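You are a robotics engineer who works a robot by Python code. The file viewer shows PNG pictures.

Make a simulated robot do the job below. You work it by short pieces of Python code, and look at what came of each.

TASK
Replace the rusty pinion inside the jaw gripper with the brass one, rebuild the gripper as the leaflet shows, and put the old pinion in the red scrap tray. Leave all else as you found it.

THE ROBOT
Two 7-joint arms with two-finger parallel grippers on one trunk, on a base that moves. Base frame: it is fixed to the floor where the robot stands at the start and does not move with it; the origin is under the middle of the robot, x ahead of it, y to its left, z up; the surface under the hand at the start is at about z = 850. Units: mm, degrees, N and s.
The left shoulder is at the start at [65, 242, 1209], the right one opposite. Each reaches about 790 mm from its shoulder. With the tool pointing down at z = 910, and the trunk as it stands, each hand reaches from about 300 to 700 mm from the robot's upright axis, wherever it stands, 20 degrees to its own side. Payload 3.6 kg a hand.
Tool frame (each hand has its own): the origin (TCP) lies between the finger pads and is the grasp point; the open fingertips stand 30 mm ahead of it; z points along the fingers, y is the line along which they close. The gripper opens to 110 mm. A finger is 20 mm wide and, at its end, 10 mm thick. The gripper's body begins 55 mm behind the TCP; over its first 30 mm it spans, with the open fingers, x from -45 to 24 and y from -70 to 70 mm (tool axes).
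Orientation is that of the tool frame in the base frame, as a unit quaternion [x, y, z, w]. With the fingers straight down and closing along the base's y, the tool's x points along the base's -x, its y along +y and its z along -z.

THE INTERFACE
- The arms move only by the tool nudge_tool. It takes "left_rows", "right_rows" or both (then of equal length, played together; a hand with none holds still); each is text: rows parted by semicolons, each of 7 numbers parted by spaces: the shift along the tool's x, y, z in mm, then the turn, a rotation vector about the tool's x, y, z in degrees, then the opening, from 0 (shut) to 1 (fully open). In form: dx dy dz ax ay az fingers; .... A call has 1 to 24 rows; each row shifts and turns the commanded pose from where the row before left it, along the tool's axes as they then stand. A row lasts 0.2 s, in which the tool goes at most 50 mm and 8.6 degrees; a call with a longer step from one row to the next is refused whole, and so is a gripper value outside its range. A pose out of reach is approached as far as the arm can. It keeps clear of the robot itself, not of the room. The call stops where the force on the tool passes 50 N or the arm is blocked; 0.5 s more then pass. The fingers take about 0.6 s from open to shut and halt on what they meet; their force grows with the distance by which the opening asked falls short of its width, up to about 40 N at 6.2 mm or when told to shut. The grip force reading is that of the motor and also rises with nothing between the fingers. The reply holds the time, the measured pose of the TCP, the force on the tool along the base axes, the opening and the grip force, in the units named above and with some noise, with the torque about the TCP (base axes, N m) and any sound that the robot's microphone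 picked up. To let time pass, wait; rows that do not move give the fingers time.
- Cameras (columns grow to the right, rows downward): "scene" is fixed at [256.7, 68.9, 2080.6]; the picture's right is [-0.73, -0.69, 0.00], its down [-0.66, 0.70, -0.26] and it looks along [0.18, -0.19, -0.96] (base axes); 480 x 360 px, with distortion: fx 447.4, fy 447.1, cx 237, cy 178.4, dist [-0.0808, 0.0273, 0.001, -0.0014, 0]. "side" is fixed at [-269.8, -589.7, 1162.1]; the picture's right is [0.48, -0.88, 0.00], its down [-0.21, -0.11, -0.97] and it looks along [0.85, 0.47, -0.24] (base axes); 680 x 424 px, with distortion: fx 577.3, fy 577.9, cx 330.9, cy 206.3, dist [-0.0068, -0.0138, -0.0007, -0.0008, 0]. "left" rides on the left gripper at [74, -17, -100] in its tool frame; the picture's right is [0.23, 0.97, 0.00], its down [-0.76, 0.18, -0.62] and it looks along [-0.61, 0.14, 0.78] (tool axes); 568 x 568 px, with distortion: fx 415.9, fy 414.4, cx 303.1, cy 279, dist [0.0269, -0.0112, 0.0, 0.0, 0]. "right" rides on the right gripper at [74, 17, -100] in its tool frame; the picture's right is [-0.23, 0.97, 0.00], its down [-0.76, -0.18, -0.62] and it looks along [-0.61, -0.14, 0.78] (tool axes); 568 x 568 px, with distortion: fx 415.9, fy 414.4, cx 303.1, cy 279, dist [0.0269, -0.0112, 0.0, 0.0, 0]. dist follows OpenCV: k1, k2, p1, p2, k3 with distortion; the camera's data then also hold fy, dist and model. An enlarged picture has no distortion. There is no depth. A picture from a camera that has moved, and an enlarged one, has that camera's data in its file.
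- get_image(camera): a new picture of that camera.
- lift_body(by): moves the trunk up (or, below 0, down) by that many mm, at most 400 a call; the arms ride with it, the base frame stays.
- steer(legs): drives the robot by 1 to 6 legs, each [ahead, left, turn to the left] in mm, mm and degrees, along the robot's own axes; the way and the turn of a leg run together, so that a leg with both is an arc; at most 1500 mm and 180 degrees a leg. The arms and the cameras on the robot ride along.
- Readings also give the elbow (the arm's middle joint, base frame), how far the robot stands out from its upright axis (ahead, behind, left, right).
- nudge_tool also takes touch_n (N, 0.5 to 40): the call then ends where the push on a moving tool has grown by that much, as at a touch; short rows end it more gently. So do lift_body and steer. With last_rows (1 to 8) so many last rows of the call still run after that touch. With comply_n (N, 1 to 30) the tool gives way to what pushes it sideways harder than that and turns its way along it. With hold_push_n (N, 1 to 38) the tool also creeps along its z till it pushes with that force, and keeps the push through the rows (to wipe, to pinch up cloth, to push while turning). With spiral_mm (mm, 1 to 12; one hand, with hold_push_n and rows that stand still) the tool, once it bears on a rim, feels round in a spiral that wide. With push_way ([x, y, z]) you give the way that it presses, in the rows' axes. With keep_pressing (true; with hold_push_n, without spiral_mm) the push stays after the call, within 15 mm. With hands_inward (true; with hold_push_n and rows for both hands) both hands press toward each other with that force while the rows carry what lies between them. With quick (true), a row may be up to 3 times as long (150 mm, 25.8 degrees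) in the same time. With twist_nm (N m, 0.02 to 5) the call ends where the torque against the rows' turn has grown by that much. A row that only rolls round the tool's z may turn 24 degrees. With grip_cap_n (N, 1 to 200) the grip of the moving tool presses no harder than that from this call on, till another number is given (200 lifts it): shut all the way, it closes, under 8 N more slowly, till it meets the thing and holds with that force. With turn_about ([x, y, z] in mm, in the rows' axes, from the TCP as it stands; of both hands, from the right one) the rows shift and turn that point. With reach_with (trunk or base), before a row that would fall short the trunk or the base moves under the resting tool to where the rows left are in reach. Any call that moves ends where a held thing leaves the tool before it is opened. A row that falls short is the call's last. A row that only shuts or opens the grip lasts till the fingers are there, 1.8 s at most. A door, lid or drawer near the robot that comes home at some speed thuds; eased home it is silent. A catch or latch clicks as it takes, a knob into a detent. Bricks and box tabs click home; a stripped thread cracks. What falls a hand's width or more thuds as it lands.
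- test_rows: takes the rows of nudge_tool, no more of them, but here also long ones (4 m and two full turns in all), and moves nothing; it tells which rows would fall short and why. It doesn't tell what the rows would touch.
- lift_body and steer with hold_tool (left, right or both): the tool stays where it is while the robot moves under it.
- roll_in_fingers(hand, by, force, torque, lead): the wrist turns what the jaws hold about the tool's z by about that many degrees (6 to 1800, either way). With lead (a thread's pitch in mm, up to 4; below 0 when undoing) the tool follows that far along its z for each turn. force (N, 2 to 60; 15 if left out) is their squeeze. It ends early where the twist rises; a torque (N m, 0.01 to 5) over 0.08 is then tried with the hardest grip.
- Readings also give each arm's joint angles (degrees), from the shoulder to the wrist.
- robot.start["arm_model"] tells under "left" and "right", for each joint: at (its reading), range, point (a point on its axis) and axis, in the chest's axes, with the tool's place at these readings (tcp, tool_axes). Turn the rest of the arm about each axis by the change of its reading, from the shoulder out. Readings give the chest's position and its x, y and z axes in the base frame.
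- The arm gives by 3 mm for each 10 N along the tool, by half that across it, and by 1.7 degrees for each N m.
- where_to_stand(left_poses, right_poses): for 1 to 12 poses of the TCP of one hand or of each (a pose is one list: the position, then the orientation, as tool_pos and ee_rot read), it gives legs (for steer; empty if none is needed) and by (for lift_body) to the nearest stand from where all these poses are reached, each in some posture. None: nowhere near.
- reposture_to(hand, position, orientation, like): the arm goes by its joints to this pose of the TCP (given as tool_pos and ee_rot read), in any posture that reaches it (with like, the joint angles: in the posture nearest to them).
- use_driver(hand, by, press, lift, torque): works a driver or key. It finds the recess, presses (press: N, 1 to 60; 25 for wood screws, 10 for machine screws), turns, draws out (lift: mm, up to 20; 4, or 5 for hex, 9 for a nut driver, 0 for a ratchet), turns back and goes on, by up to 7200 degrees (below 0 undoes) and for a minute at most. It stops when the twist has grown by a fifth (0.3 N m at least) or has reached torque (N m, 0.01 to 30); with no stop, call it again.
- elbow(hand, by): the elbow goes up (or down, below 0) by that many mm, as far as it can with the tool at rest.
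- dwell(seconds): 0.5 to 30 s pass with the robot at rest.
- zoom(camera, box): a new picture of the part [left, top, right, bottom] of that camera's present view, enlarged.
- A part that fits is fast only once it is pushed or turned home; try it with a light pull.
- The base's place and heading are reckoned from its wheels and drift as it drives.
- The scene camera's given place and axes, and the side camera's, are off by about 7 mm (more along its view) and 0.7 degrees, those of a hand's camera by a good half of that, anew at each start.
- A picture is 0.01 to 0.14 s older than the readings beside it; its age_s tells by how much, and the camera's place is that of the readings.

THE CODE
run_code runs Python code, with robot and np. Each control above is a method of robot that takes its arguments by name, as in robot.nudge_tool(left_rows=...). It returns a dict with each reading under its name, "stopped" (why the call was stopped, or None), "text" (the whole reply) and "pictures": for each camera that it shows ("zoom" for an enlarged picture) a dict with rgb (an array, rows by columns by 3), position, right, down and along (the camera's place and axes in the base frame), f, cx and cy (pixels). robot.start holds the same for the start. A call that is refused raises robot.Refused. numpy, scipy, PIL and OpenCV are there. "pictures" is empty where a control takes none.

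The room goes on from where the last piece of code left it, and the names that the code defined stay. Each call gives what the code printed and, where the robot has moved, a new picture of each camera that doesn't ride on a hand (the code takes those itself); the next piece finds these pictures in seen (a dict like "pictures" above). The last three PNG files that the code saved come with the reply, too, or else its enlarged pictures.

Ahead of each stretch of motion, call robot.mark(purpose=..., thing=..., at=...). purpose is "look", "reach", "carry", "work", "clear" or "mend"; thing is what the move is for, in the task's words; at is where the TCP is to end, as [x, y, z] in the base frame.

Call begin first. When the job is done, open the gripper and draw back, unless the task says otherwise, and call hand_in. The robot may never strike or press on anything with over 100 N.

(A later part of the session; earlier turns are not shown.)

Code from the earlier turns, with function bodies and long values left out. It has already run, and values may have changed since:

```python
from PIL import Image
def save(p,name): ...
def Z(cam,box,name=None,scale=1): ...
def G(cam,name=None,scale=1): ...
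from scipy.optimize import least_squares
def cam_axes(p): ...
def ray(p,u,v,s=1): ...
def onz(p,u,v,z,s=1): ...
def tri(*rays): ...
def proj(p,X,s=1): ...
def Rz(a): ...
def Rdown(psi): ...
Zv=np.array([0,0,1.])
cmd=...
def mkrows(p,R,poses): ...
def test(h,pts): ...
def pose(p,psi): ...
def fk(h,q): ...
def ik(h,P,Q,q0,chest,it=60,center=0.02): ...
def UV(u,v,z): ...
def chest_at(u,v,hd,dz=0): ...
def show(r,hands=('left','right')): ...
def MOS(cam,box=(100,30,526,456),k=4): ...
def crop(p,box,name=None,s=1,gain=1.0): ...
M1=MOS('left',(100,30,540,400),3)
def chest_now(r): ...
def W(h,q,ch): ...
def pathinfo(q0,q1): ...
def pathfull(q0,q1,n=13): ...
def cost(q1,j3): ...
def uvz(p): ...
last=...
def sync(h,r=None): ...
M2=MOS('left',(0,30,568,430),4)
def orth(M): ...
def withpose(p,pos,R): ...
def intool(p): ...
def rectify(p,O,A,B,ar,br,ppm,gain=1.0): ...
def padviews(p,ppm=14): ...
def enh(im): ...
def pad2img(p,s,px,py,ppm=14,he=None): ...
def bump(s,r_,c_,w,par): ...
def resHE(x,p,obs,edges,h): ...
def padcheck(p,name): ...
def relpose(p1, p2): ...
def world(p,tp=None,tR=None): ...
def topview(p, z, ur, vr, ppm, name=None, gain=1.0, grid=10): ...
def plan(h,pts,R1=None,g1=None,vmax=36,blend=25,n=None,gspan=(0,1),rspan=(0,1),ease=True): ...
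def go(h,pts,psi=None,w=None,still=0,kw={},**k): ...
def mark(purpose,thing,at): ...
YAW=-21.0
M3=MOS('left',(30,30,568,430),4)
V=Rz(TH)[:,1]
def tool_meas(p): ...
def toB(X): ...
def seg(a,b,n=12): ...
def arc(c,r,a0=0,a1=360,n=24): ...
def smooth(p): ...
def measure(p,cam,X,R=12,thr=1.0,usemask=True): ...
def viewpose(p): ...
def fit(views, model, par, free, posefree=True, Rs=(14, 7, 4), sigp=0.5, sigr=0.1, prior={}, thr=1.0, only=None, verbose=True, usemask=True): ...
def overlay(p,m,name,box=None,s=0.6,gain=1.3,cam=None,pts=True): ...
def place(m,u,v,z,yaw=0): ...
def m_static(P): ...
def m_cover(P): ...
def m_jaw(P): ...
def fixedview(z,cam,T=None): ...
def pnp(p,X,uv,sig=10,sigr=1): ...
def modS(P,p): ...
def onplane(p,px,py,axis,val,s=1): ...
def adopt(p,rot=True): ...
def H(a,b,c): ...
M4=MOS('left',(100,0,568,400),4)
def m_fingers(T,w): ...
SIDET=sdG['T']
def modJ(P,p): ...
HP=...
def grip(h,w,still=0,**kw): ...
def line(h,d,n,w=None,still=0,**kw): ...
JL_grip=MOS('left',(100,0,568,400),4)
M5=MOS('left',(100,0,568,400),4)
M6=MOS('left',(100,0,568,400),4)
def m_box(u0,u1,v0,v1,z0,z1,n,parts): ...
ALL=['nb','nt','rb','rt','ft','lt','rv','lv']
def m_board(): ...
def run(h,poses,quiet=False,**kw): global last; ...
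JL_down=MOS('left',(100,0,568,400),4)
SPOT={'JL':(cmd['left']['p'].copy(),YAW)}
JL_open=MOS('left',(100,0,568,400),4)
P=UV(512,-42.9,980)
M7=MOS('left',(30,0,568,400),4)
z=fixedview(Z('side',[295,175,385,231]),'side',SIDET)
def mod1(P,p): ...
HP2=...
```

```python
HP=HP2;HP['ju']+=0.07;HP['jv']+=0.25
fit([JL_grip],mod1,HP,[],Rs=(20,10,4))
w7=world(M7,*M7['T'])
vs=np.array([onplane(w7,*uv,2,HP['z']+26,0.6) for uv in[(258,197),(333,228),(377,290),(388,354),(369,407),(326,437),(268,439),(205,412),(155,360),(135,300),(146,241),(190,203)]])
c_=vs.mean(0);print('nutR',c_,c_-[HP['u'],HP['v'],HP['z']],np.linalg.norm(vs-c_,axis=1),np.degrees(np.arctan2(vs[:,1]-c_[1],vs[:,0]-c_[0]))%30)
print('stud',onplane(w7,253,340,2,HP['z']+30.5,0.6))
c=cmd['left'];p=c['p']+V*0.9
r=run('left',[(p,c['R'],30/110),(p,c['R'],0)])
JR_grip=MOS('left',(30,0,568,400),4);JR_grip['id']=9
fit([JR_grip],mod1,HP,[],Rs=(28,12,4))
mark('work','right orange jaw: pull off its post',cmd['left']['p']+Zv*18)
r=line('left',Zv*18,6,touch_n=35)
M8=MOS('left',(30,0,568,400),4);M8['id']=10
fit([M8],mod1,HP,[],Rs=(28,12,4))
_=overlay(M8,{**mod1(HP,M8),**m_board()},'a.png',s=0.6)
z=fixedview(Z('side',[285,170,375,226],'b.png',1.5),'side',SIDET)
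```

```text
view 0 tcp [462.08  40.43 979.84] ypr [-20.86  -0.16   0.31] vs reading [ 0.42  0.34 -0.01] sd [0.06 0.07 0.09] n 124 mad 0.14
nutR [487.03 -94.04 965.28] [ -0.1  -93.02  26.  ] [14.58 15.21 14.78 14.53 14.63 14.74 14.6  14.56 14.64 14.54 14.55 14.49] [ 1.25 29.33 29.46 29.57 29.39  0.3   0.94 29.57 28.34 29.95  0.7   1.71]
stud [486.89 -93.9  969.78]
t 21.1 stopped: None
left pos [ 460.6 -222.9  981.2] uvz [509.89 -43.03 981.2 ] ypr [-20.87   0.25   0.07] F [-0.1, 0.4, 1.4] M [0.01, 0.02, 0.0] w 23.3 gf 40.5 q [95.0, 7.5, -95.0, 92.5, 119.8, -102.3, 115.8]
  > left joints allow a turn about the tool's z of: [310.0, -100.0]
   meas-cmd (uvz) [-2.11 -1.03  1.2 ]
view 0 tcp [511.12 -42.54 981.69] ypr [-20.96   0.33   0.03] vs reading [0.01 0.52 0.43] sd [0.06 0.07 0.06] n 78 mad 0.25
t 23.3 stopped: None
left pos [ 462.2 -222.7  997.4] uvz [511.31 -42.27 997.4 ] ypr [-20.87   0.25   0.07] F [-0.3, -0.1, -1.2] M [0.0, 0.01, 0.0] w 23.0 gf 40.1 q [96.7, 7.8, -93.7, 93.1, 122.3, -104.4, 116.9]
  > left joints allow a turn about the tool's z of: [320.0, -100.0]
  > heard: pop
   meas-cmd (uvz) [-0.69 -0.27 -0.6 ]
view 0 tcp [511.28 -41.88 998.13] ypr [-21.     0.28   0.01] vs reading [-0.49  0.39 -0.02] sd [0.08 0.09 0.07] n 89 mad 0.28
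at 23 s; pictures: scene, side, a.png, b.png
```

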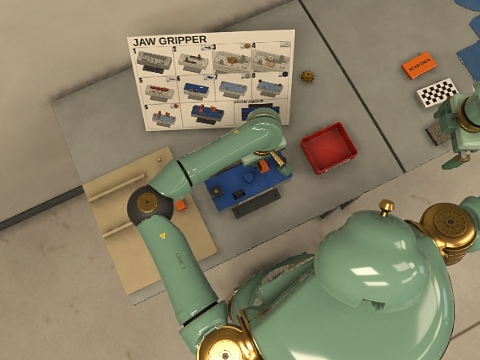

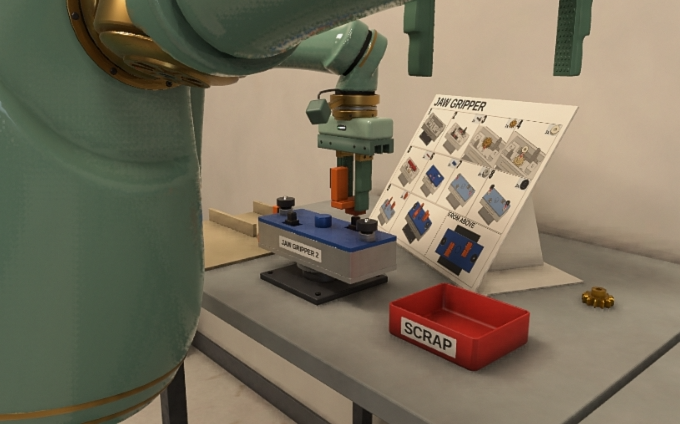

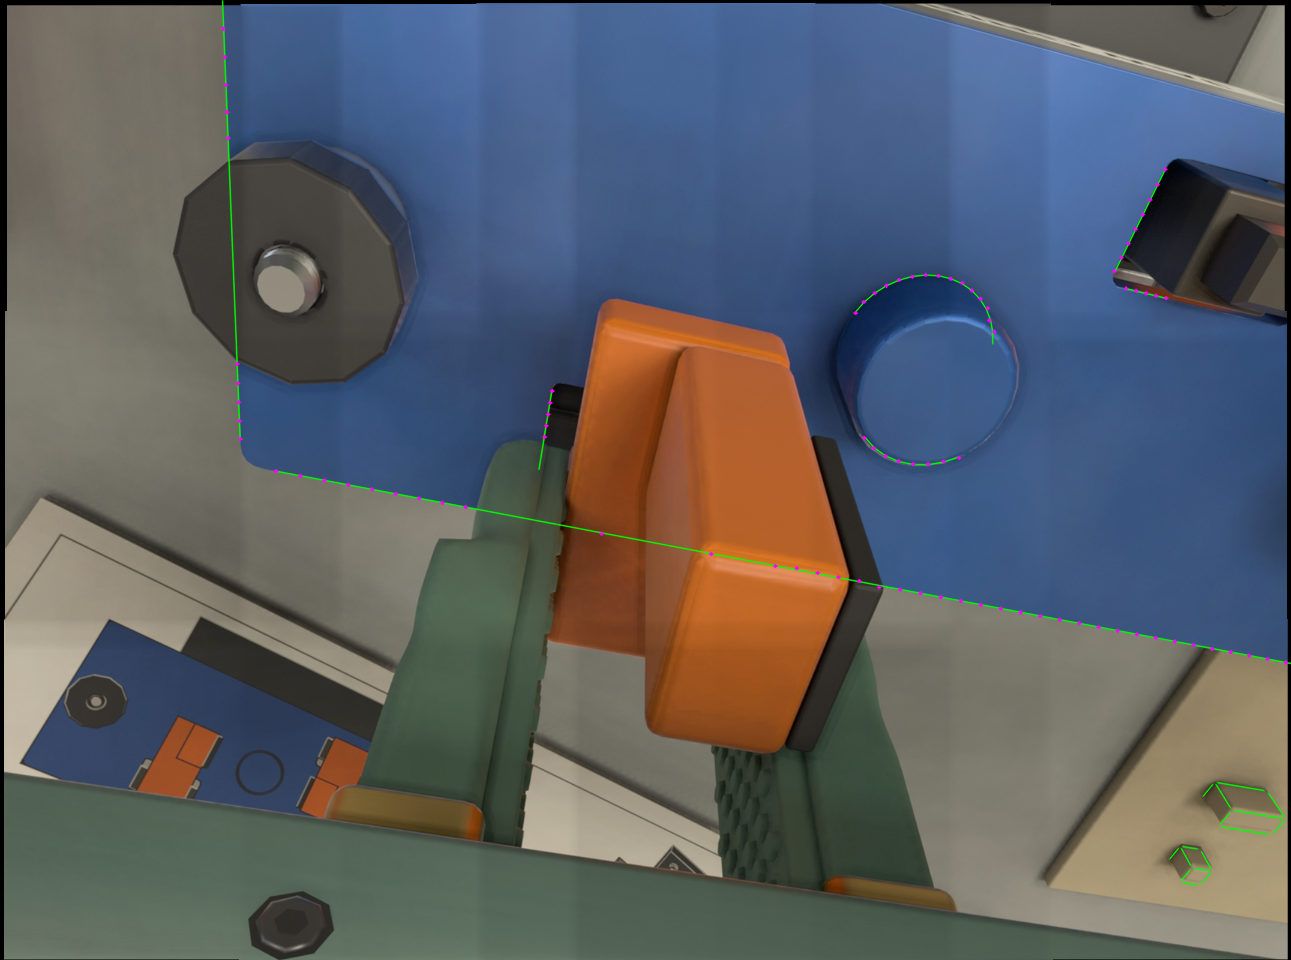

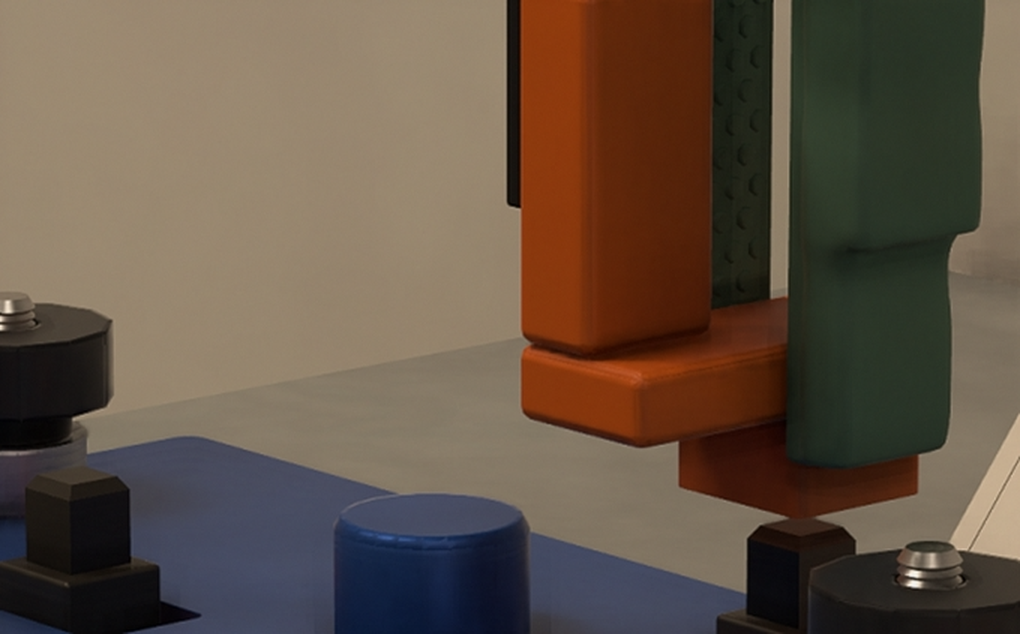

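```python
BP=dict(bz=858.5,ru=544.3,rv=193,rh=13.5,rw=10,rd=4,pu=576.2,pw=4,ph=9,du=90,bu=526.5,bv=248.5,bh=24,bdu=110,bd=4,by=0)
def m_board(P=None):
    P=P or BP;m={};z=P['bz']
    for i,du in enumerate((0,P['du'])):
        m.update(m_box(P['ru']-P['rd']+du,P['ru']+P['rd']+du,P['rv']-P['rw'],P['rv']+P['rw'],z,z+P['rh'],'rest%d'%i,ALL));m.update(m_box(P['pu']-P['pw']+du,P['pu']+P['pw']+du,P['rv']-P['pw'],P['rv']+P['pw'],z,z+P['ph'],'peg%d'%i,ALL))
    for i,u0 in enumerate((P['bu'],P['bu']+P['bdu'])): m.update(m_box(u0-P['bd'],u0+P['bd'],P['bv'],P['bv']+70,z,z+P['bh'],'rib%d'%i,ALL))
    return m
vis={3:['rest0','peg0','rib0','rib1'],4:['rest0','peg0'],6:['rest0','peg0','rib1'],8:['rest1','peg1'],10:['rest1','peg1'],7:['rib0'],2:['rest1','peg1']}
def modB(P,p): return {k:X for k,X in m_board(P).items() if k[:-2] in vis[p['id']] and k[-2:] in('nb','nt','rv','lv','rt') and not(k[:3]=='rib' and k[-2:]=='lv') and not (k[:3]=='peg' and k[-2:] in('nt','rt'))}
BP=fit([M2,M3,M4,M5,M7,M8,M6],modB,BP,['bz','ru','rv','rh','rw','pu','pw','du','bu','bv','bh','bdu'],posefree=[False]*6+[True],verbose=2,Rs=(14,8,4),thr=0.5)
overlay(M8,m_board(),'a.png',(1900,1220,2150,1520),3.5);overlay(M5,m_board(),'b.png',(1300,1000,1870,1600),1.7);_=overlay(M6,m_board(),'c.png',(1200,900,1870,1400),1.5)
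```

```text
view 0 tcp [ 430.1   -22.   1069.24] ypr [-19.67   0.05   0.02] vs reading [-0.66 -0.35 -0.01] sd  n 39 mad 0.86
     {'rest1nb': (6, -0.2), 'rest1nt': (6, -1.0), 'rest1rt': (5, -0.4), 'rest1rv': (4, -1.5), 'peg1nb': (8, -1.0), 'peg1rv': (5, -1.0), 'peg1lv': (5, -0.2)}
view 1 tcp [ 460.67   42.33 1044.04] ypr [-20.93   0.09  -0.23] vs reading [ 0.53 -0.27 -0.25] sd  n 91 mad 0.45
     {'rest0nb': (8, 0.9), 'rest0nt': (8, 0.5), 'rest0rt': (5, -0.0), 'rest0rv': (5, -0.0), 'rest0lv': (5, 0.2), 'peg0nb': (8, 0.3), 'peg0rv': (5, 0.2), 'peg0lv': (5, 0.4), 'rib0nb': (4, 0.3), 'rib0nt': (2, 0.1), 'rib0rt': (5, 0.7), 'rib0rv': (5, -0.4), 'rib1nb': (8, 0.7), 'rib1nt': (8, 0.4), 'rib1rt': (5, -0.0), 'rib1rv': (5, -0.1)}
view 2 tcp [462.25  40.22 979.41] ypr [-20.87  -0.25   0.27] vs reading [ 0.2   0.46 -0.07] sd  n 49 mad 0.34
     {'rest0nb': (8, -0.4), 'rest0nt': (8, -0.2), 'rest0rt': (5, 1.3), 'rest0rv': (5, 0.2), 'rest0lv': (5, 0.0), 'peg0nb': (8, -0.7), 'peg0rv': (5, 1.4), 'peg0lv': (5, 0.3)}
view 3 tcp [461.82  40.08 998.45] ypr [-20.9   -0.21   0.29] vs reading [ 0.21 -0.36 -0.41] sd  n 74 mad 0.30
     {'rest0nb': (8, 0.2), 'rest0nt': (8, -0.1), 'rest0rt': (5, 0.3), 'rest0rv': (5, -0.3), 'rest0lv': (5, -0.3), 'peg0nb': (8, -0.4), 'peg0rv': (5, -0.0), 'peg0lv': (5, -0.1), 'rib1nb': (8, -0.5), 'rib1nt': (7, -0.0), 'rib1rt': (5, 0.1), 'rib1rv': (5, -0.6)}
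view 4 tcp [511.14 -43.54 980.95] ypr [-20.98   0.28   0.01] vs reading [-0.41 -0.65  0.62] sd  n 39 mad 0.52
     {'rest1nb': (7, 0.4), 'rest1nt': (4, 0.6), 'rest1rt': (5, -0.7), 'rest1rv': (5, -0.8), 'peg1nb': (8, 0.5), 'peg1rv': (5, -0.4), 'peg1lv': (5, -0.2)}
view 5 tcp [511.28 -41.88 998.13] ypr [-21.     0.28   0.01] vs reading [-0.49  0.39 -0.02] sd  n 49 mad 0.37
     {'rest1nb': (8, 0.5), 'rest1nt': (8, 0.5), 'rest1rt': (5, -0.1), 'rest1rv': (5, -0.0), 'rest1lv': (5, -0.3), 'peg1nb': (8, 0.5), 'peg1rv': (5, 0.4), 'peg1lv': (5, 0.2)}
view 6 tcp [514.71 191.38 902.77] ypr [-20.96   0.22   0.03] vs reading [-0.14 -0.13 -0.14] sd [0.32 0.2  0.38] n 13 mad 0.41
     {'rib0nb': (6, -0.1), 'rib0nt': (3, -0.1), 'rib0rt': (4, 0.0)}
  bz=857.84(0.23), ru=545.08(0.16), rv=192.81(0.18), rh=12.70(0.10), rw=9.45(0.06), pu=576.79(0.20), pw=3.97(0.06), du=89.07(0.06), bu=527.00(0.16), bv=247.85(0.22), bh=25.40(0.13), bdu=109.27(0.17)
at 23 s; pictures: a.png, b.png, c.png
```

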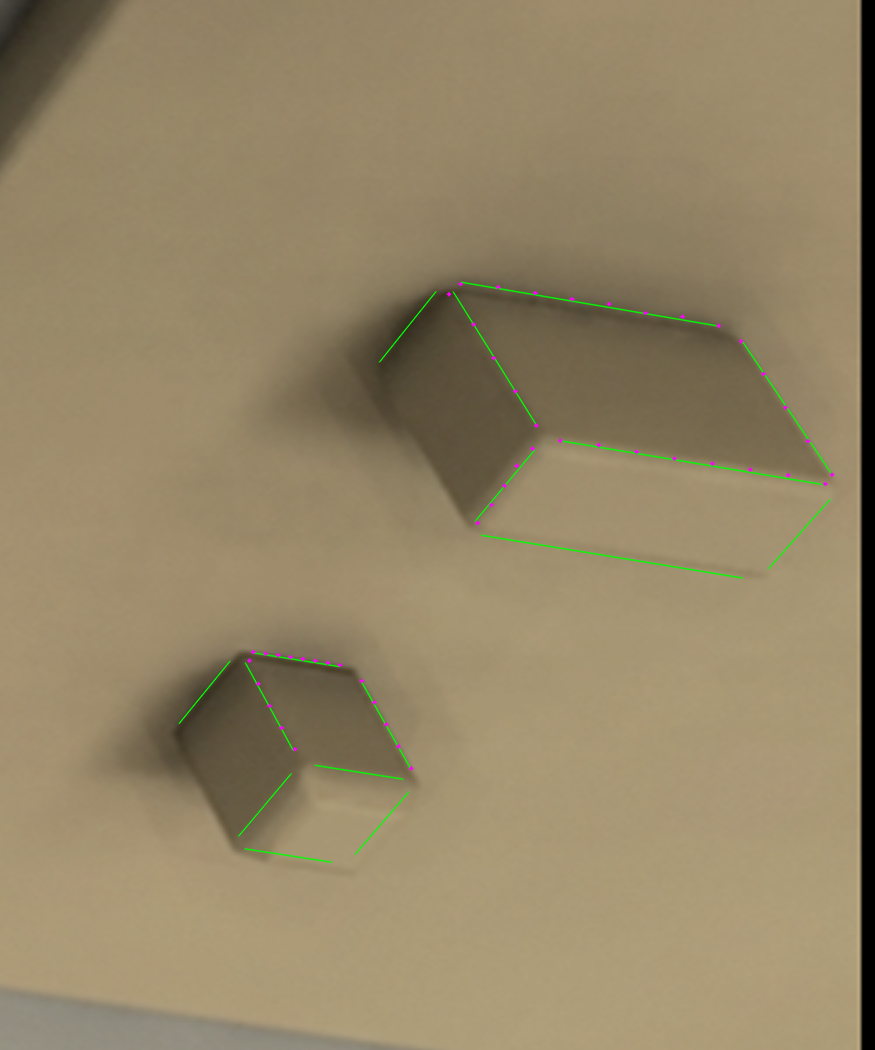

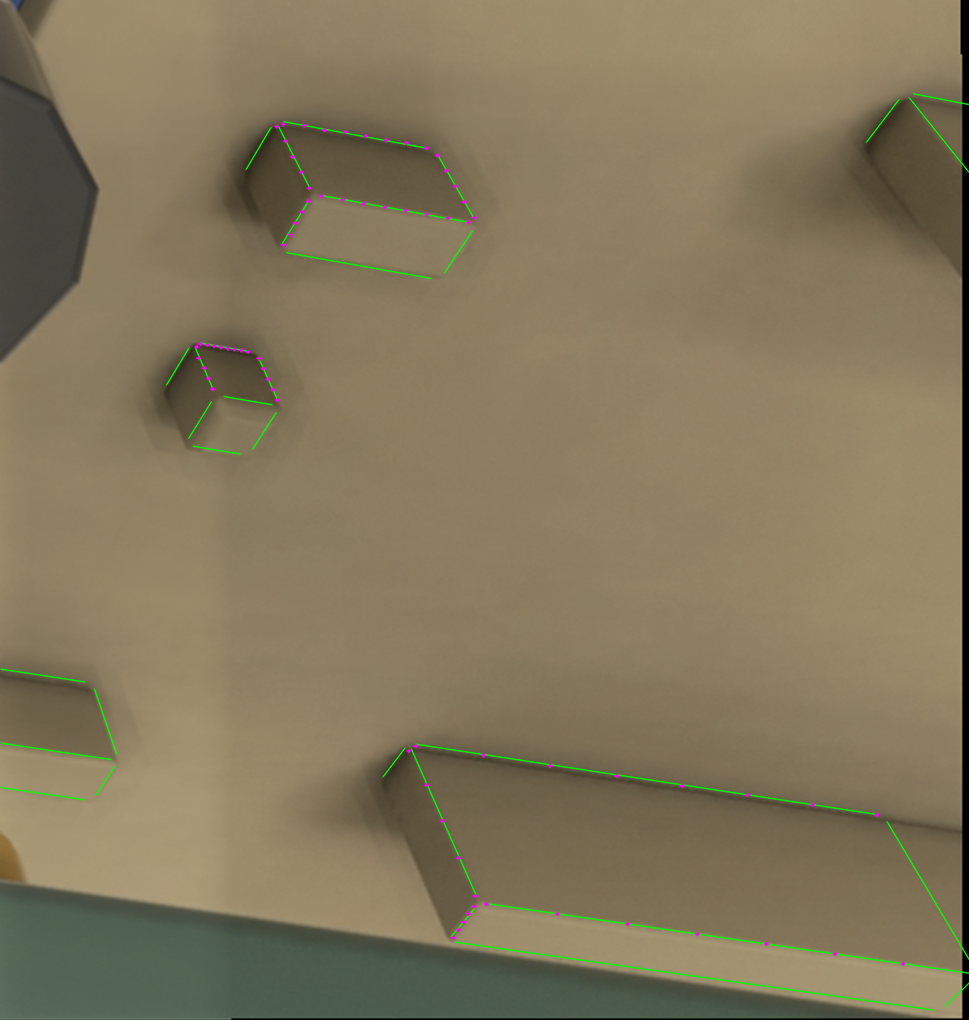

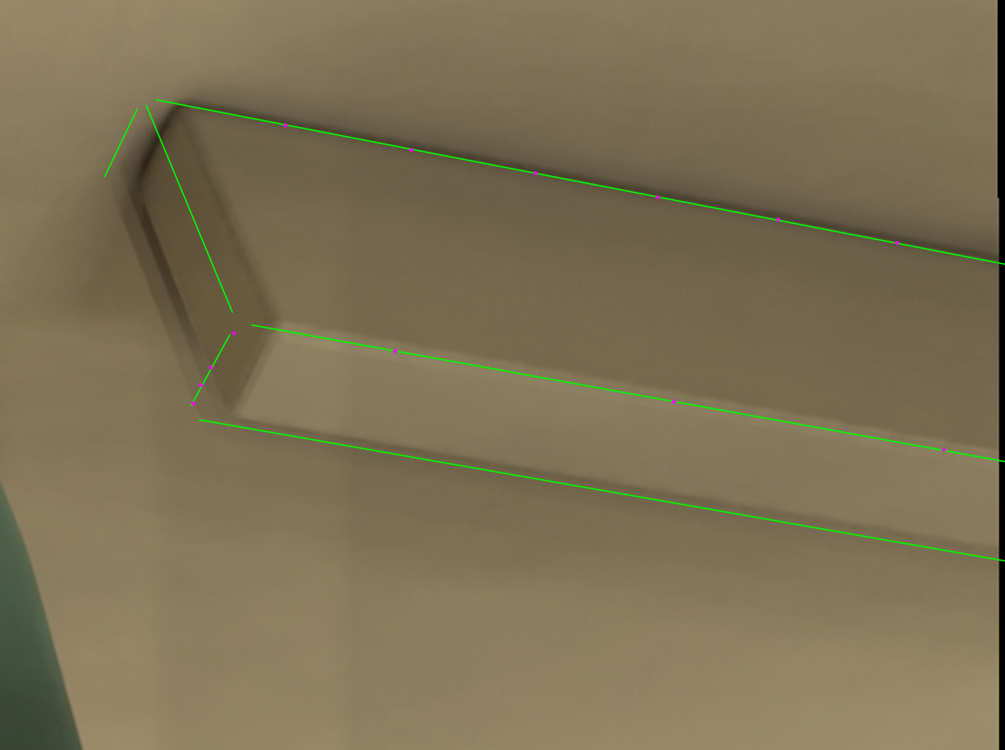

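```python
JL_down['id']=11;JL_open['id']=12;vis.update({11:['rib0'],12:['rib0'],1:[],5:['rest0','peg0'],9:['rest1','peg1']})
def modAll(P,p):
    m=modB(P,p)
    if p['id'] not in(7,11,12): m.update(mod1(P,p))
    else: m['rib0fv']=seg((P['bu']+P['bd'],P['bv'],P['bz']+14),(P['bu']+P['bd'],P['bv'],P['bz']+P['bh']-2),5); m.pop('rib0rv')
    return m
for p in(M6,JL_down,JL_open):
    t,R=tool_meas(p);p['T']=(t-V*2.6,R)
AP={**HP,**BP}
VW=[M1,M2,M3,M4,M5,M7,M8,M6,JL_down,JL_open]
AP=fit(VW,modAll,AP,['u','v','z','yaw','Ah','Lb','Lz0','Lz1','A','B','tc','wa1','wa0','wb0','wb1','rk','hk','bz','ru','rv','rh','rw','pu','pw','du','bu','bv','bh','bdu'],verbose=1,Rs=(8,5,4),thr=0.5)
_=overlay(M6,m_board(AP),'c.png',(1200,900,1870,1400),1.5)
```

```text
view 0 tcp [ 430.4   -22.77 1069.38] ypr [-19.65  -0.01   0.14] vs reading [-0.09  1.2   0.47] sd [0.25 0.25 0.24] n 199 mad 0.13
view 1 tcp [ 429.94  -22.06 1069.62] ypr [-19.63   0.07   0.06] vs reading [-0.81 -0.4   0.37] sd [0.22 0.22 0.23] n 244 mad 0.19
view 2 tcp [ 460.53   42.63 1044.29] ypr [-20.89   0.05  -0.14] vs reading [ 0.38  0.02 -0.  ] sd [0.21 0.23 0.21] n 264 mad 0.23
view 3 tcp [462.2   40.65 979.31] ypr [-20.84  -0.22   0.27] vs reading [ 0.15  0.89 -0.16] sd [0.18 0.19 0.22] n 180 mad 0.15
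view 4 tcp [461.75  40.44 998.47] ypr [-20.85  -0.2    0.35] vs reading [ 0.14 -0.01 -0.4 ] sd [0.18 0.2  0.21] n 213 mad 0.17
view 5 tcp [511.33 -43.59 980.81] ypr [-20.96   0.21   0.02] vs reading [-0.21 -0.7   0.48] sd [0.2  0.25 0.21] n 125 mad 0.22
view 6 tcp [511.44 -41.9  998.1 ] ypr [-20.99   0.19   0.01] vs reading [-0.33  0.37 -0.05] sd [0.2  0.25 0.2 ] n 140 mad 0.24
view 7 tcp [514.85 190.83 902.3 ] ypr [-21.     0.22   0.04] vs reading [-0.   -0.67 -0.61] sd [0.35 0.28 0.38] n 22 mad 0.42
view 8 tcp [515.77 193.32 892.79] ypr [-21.07   0.13   0.05] vs reading [ 0.66 -0.42 -0.21] sd [0.35 0.28 0.37] n 20 mad 0.54
view 9 tcp [515.4  192.52 891.52] ypr [-20.96   0.15   0.04] vs reading [ 0.07 -0.33  0.15] sd [0.35 0.27 0.36] n 21 mad 0.40
  u=487.72(0.31), v=-0.70(0.18), z=938.23(0.46), yaw=0.08(0.04), Ah=44.97(0.16), Lb=49.99(0.13), Lz0=-35.53(0.39), Lz1=-17.28(0.36), A=44.76(0.12), B=109.62(0.25), tc=5.73(0.39), wa1=36.37(0.12), wa0=17.32(0.09), wb0=25.85(0.07), wb1=57.74(0.14), rk=12.76(0.07), hk=15.49(0.17), bz=855.92(0.67), ru=546.24(0.45), rv=194.84(0.43), rh=12.78(0.10), rw=9.53(0.06), pu=578.24(0.54), pw=4.00(0.06), du=89.82(0.25), bu=528.04(0.41), bv=250.45(0.50), bh=25.68(0.14), bdu=110.22(0.30)
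at 23 s; pictures: c.png
```

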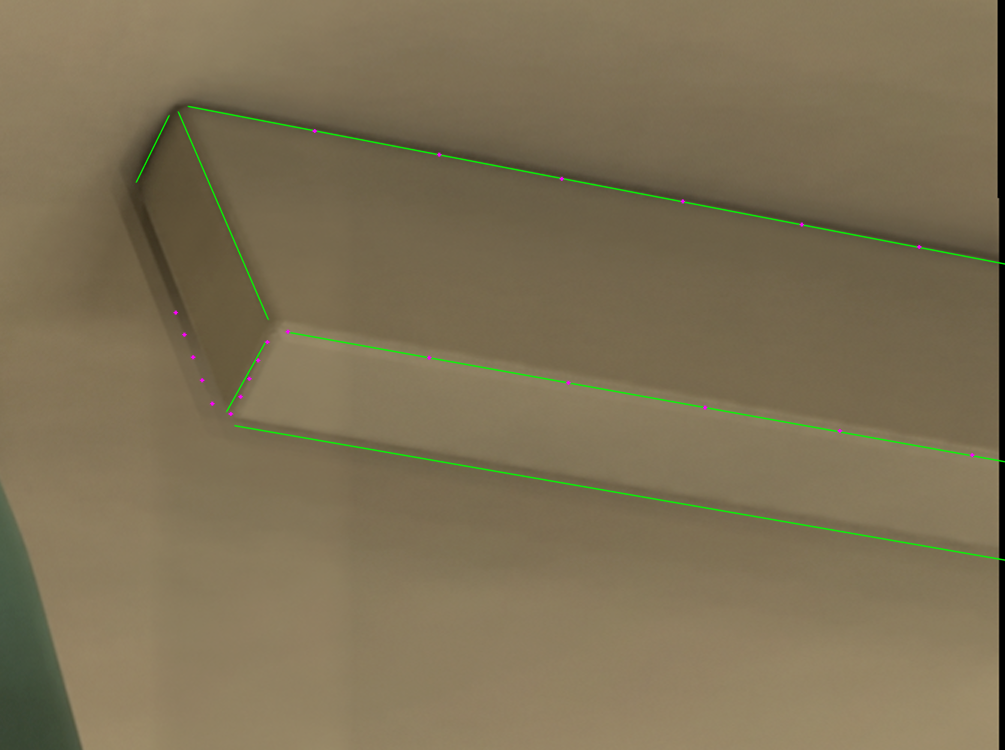

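```python
HP={k:AP[k] for k in HP};BP={k:AP[k] for k in BP}
fit([JL_grip,JR_grip],mod1,HP,[],Rs=(20,10,4))
HP.update(ju=HP['u']-27.9,jv=HP['v']+41.9)
HP=fit([M1,M2,M3,M4],modJ,HP,['ju','jv','jw','jz','jb','js','jf'],posefree=False,verbose=0,Rs=(10,6,4),prior=dict(jb=0.7,js=0.7,jz=0.7))
print({k:round(HP[k],2) for k in['ju','jv','jw','jz','jb','js','jf']})
JRrel=np.array([HP['u']+27.2,2*HP['v']-HP['jv'],HP['z']+HP['jb']])-uvz(JR_grip['T'][0]);print(JRrel)
adopt(M8)
P=UV(BP['pu']+BP['du']-JRrel[0],BP['rv'],BP['bz']-JRrel[2]);print(uvz(P))
mark('carry','right orange jaw to its peg on the board',P)
r=go('left',[UV(513,-42,1018),UV(640,130,1015),P+Zv*65,P+Zv*17],YAW,blend=[14,50,30])
M9=MOS('left',(30,0,568,400),4);M9['id']=13
_=overlay(M9,m_board(),'a.png',s=0.6)
```

```text
view 0 tcp [462.02  40.86 979.73] ypr [-20.84  -0.15   0.32] vs reading [ 0.36  0.78 -0.12] sd [0.06 0.08 0.09] n 124 mad 0.13
view 1 tcp [511.35 -42.58 981.55] ypr [-20.94   0.28   0.04] vs reading [0.23 0.48 0.29] sd [0.06 0.07 0.06] n 78 mad 0.18
{'ju': np.float64(459.81), 'jv': np.float64(41.07), 'jw': np.float64(12.05), 'jz': np.float64(27.6), 'jb': np.float64(6.26), 'js': np.float64(19.9), 'jf': np.float64(38.77)}
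[  3.57   0.11 -37.06]
[664.49 194.84 892.98]
t 26.8 stopped: None
left pos [692.  -54.6 909.1] uvz [665.6  197.02 909.1 ] ypr [-20.87   0.27   0.18] F [0.0, 0.0, 0.7] M [-0.02, -0.01, 0.02] w 23.0 gf 40.2 q [82.5, 27.4, -84.4, 65.3, 109.8, -100.6, 67.8]
  > left joints allow a turn about the tool's z of: [240.0, -110.0]
   meas-cmd (uvz) [ 1.12  2.18 -0.88]
at 27 s; pictures: scene, side, a.png
```

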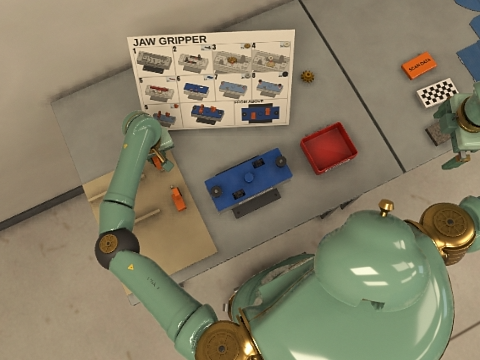

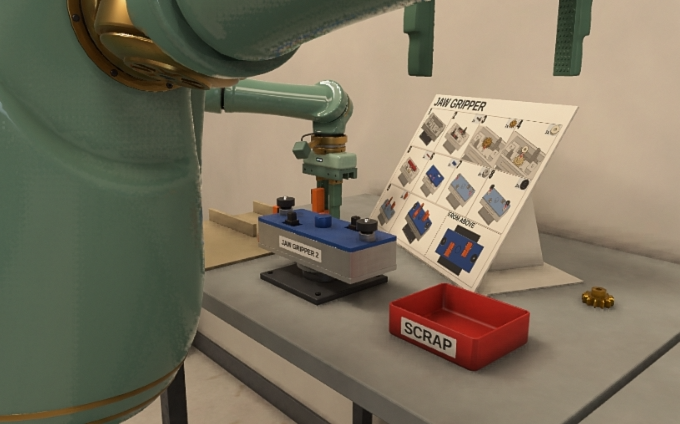

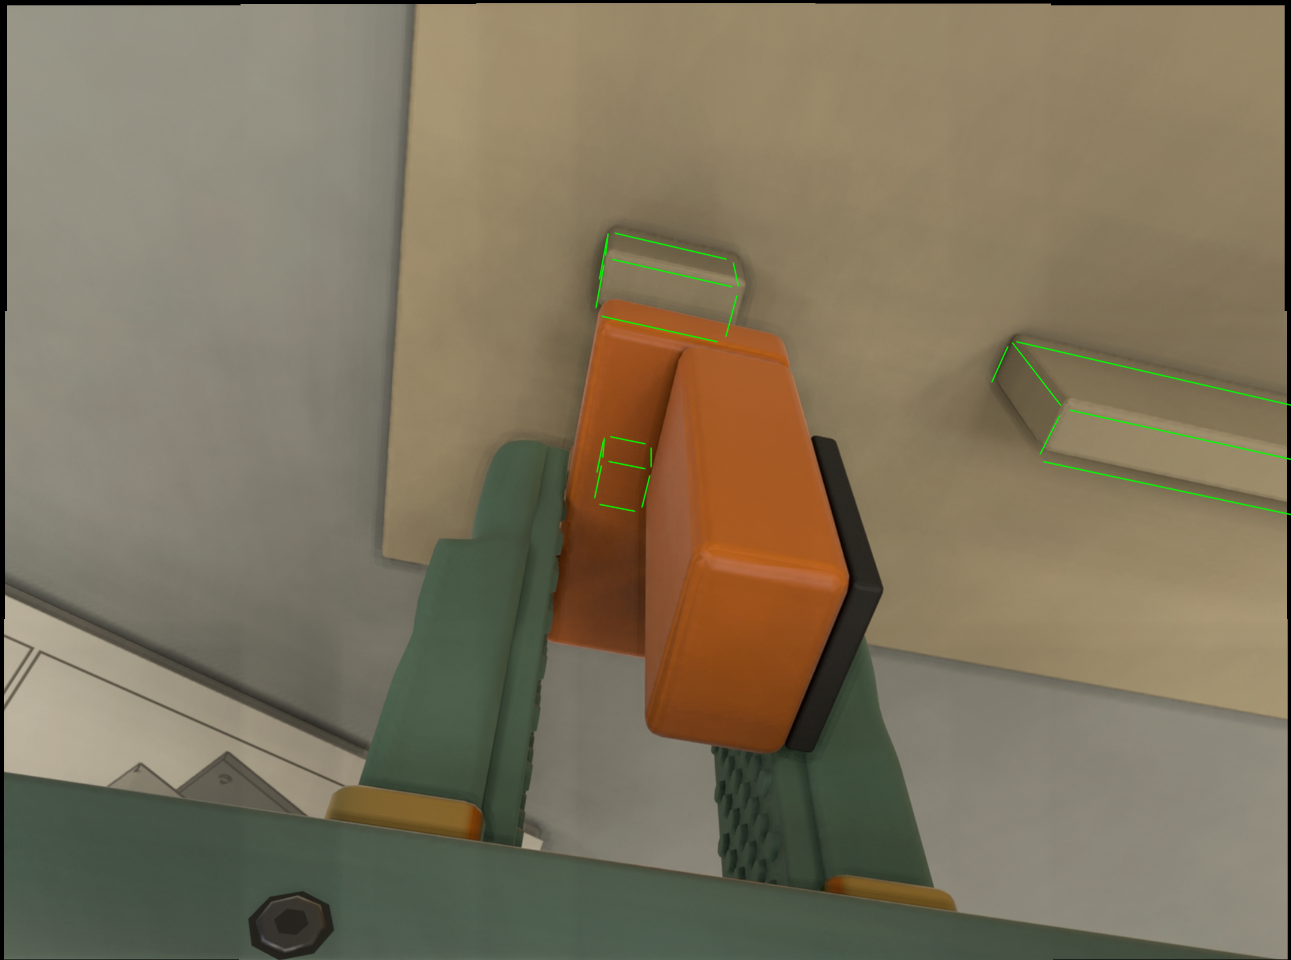

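```python
w9=world(M9,*tool_meas(M9));print(uvz(tool_meas(M9)[0]))
c9=crop(w9,(950,330,1300,600),'a.png',3)
```

```text
[665.4  197.36 909.4 ]
at 27 s; pictures: a.png
```

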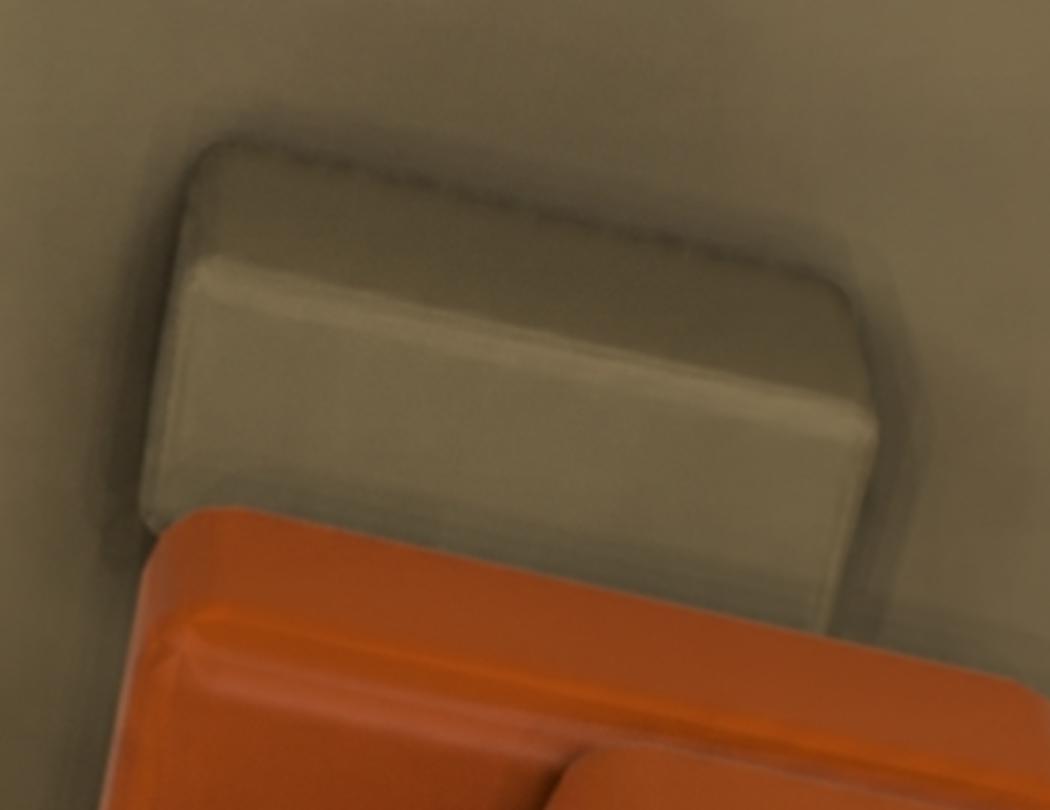

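```python
zt=BP['bz']+12.8
a1=onplane(c9,158,400,2,zt-0.5);a2=onplane(c9,855,530,2,zt-0.5);n1=onplane(c9,540,212,2,BP['bz']);n2=onplane(c9,540,335,2,zt-0.3);f1=onplane(c9,160,535,2,zt-0.5)
print(a1,a2,n1,n2,f1)
vc=(a1[1]+a2[1])/2;uc=(n1[0]+n2[0]-0.3)/2+4;print(uc,vc,a2[1]-a1[1])
t9=uvz(tool_meas(M9)[0]);d=np.array([uc+32-JRrel[0]-t9[0],vc-JRrel[1]-t9[1],0]);print(d)
c=cmd['left'];p=c['p']+UV(*d)
poses=[(p-Zv*2,c['R'],0)]+[(p-Zv*(2+2.5*i),c['R'],0) for i in range(1,9)]
r=run('left',poses,touch_n=4)
```

```text
[635.   185.34 868.22] [634.24 205.33 868.22] [631.04 195.65 855.92] [630.92 195.33 868.42] [638.66 186.09 868.22]
634.8259773756921 195.3359659919492 19.99528839195105
[-2.15 -2.14  0.  ]
t 28.9 stopped: stopped in row 8 (left hand): the force on the tool changed by as much as was asked; the commanded pose now lies on the row's line, as far along as the tool got
left pos [689.5 -56.5 894.7] uvz [663.95 194.35 894.7 ] ypr [-20.87   0.27   0.18] F [1.5, 2.7, -0.3] M [0.09, -0.04, 0.03] w 23.0 gf 39.8 q [81.0, 26.5, -84.6, 64.5, 107.9, -98.9, 67.2]
  > left joints allow a turn about the tool's z of: [240.0, -110.0]
  > stopped in row 8 (left hand): the force on the tool changed by as much as was asked; the commanded pose now lies on the row's line, as far along as the tool got
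   meas-cmd (uvz) [0. 0. 0.]
at 29 s; pictures: scene, side
```

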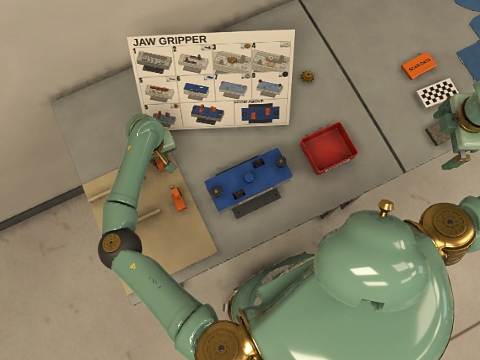

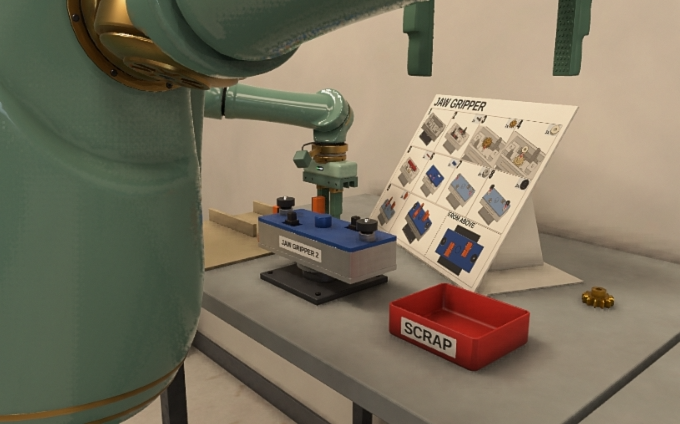

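```python
JR_down=MOS('left',(130,30,460,400),4)
mark('clear','right orange jaw',cmd['left']['p'])
r=grip('left',36)
JR_open=MOS('left',(130,30,460,400),4);print(uvz(tool_meas(JR_down)[0]),uvz(tool_meas(JR_open)[0]))
Image.fromarray(np.hstack([crop(x,(350,350,1200,1350),None,0.75)['rgb'] for x in(JR_down,JR_open)])).save('a.png')
cmd['left']['p']=tool_meas(JR_open)[0];SPOT['JR']=(cmd['left']['p'].copy(),YAW)
# phase of the left nut from an earlier view
w5=world(M5,*M5['T']);cn=crop(w5,(1080,880,1420,1300),'b.png',2.5,1.5)
```

```text
t 29.5 stopped: None
left pos [688.1 -58.3 894.8] uvz [663.29 192.17 894.8 ] ypr [-20.98  -0.11   0.02] F [0.1, 0.7, -0.7] M [-0.01, -0.01, -0.02] w 35.9 gf 0.1 q [80.9, 26.9, -84.5, 65.2, 107.5, -98.4, 67.4]
  > left joints allow a turn about the tool's z of: [240.0, -110.0]
   meas-cmd (uvz) [-0.66 -2.18  0.1 ]
[663.86 194.05 895.17] [663.31 192.1  894.77]
at 30 s; pictures: scene, side, a.png, b.png
```

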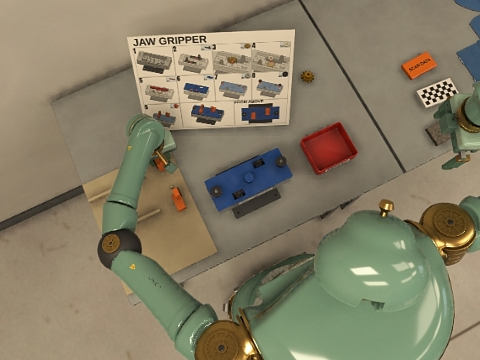

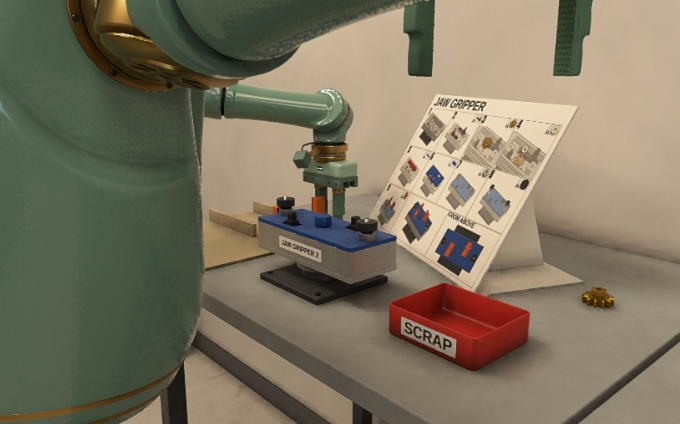

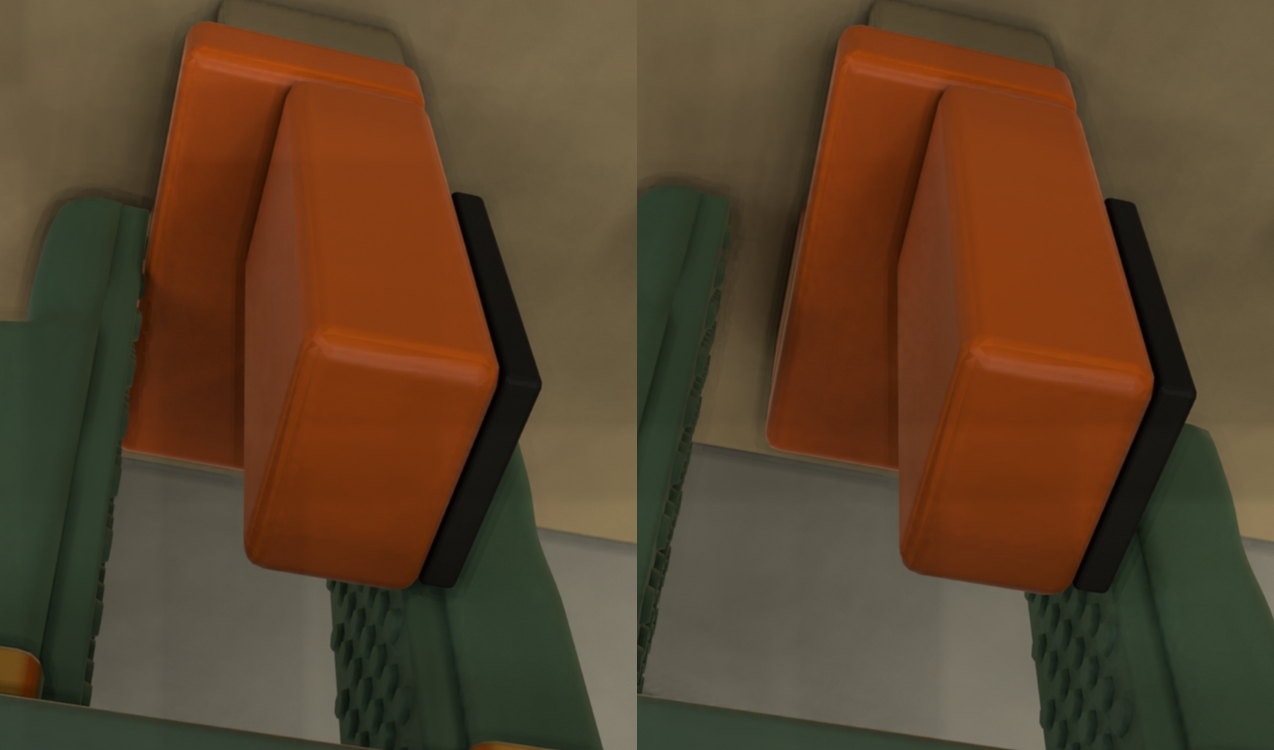

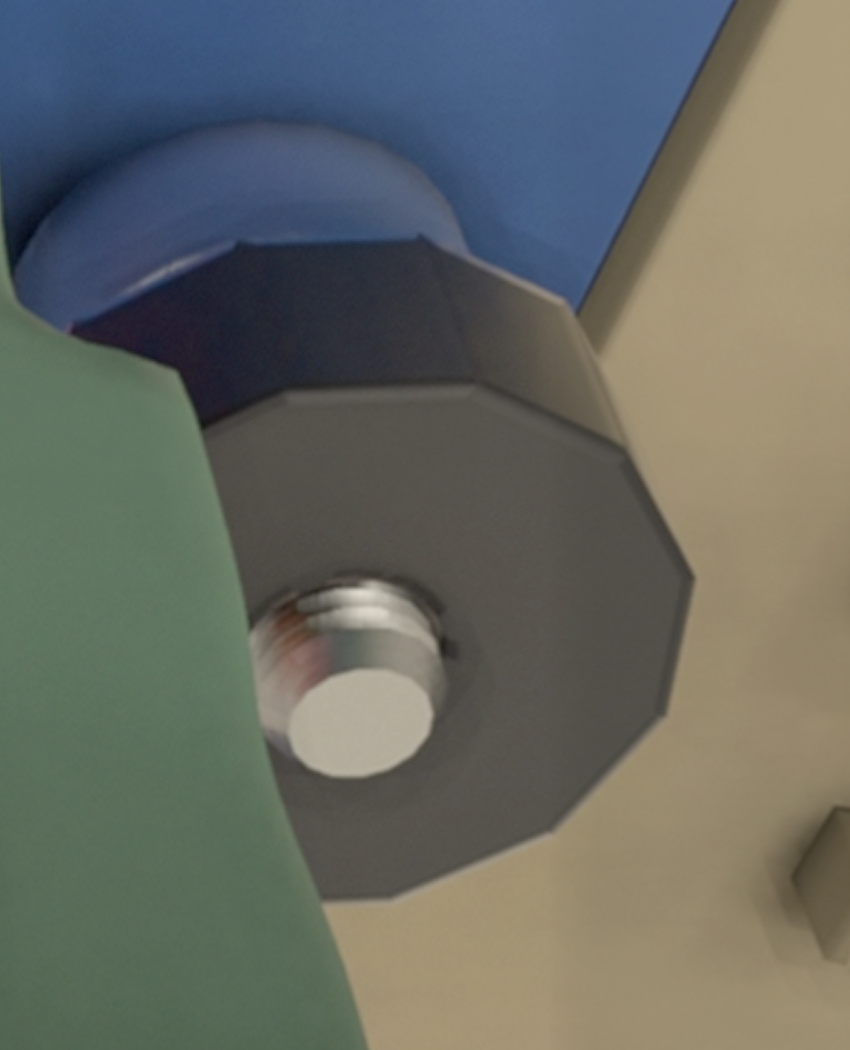

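```python
vs=np.array([onplane(cn,*uv,2,HP['z']+26) for uv in[(286,392),(475,386),(625,458),(694,578),(666,714),(555,831),(393,900)]])
f=least_squares(lambda x:np.linalg.norm(vs[:,:2]-x[:2],axis=1)-x[2],[487,93,14.6]);print(f.x,np.degrees(np.arctan2(vs[:,1]-f.x[1],vs[:,0]-f.x[0]))%30,onplane(cn,361,722,2,HP['z']+30.7))
cmd['left']['R']=Rdown(YAW)
P=H(0,93.7,43)
mark('reach','left thumb nut',P)
p0=cmd['left']['p']
r=go('left',[p0+Zv*105,P+Zv*42,P],YAW-45,40,blend=[60,25],rspan=(0.2,0.85))
M10=MOS('left',(30,0,568,400),4);M10['id']=14
def m_nut(P):
    m={};c=np.array([P['nu'],P['nv'],P['nz']])
    for i in range(12):
        a0,a1=np.radians(P['na']+30*i),np.radians(P['na']+30*i+30)
        A=c+P['nr']*np.array([np.cos(a0),np.sin(a0),0]);B=c+P['nr']*np.array([np.cos(a1),np.sin(a1),0])
        m['n%d'%i]=seg(A+(B-A)*0.15,A+(B-A)*0.85,5)
    return m
def modC(P,p):
    m=m_cover(P);m['knobT']=arc((0,0,P['hk']),P['rk2'],-40,40,8)
    return place({k:m[k] for k in p['use']},P['u']+P['cu'],P['v']+P['cv'],P['z'],P['yaw']+P['cy'])
M10['use']=list(m_cover(HP))
NP=dict(nu=HP['u'],nv=HP['v']+93.7,nz=HP['z']+26,nr=14.7,na=0)
_=overlay(M10,{**modC(HP,M10),**m_nut(NP)},'a.png',s=0.6)
```

```text
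[487.58  92.98  14.81] [29.94  0.14 29.71 29.98  0.54  0.61  0.42] [487.07  92.7  968.93]
t 32.9 stopped: None
left pos [487.5 -85.2 981.4] uvz [485.65  95.16 981.4 ] ypr [-66.01   0.1   -0.06] F [0.0, 0.8, -0.2] M [-0.02, 0.0, 0.0] w 40.0 gf 0.0 q [87.6, 33.3, -86.4, 115.5, 118.8, -112.3, 72.1]
  > left joints allow a turn about the tool's z of: [270.0, -110.0]
   meas-cmd (uvz) [-2.06  2.16  0.17]
at 33 s; pictures: scene, side, a.png
```

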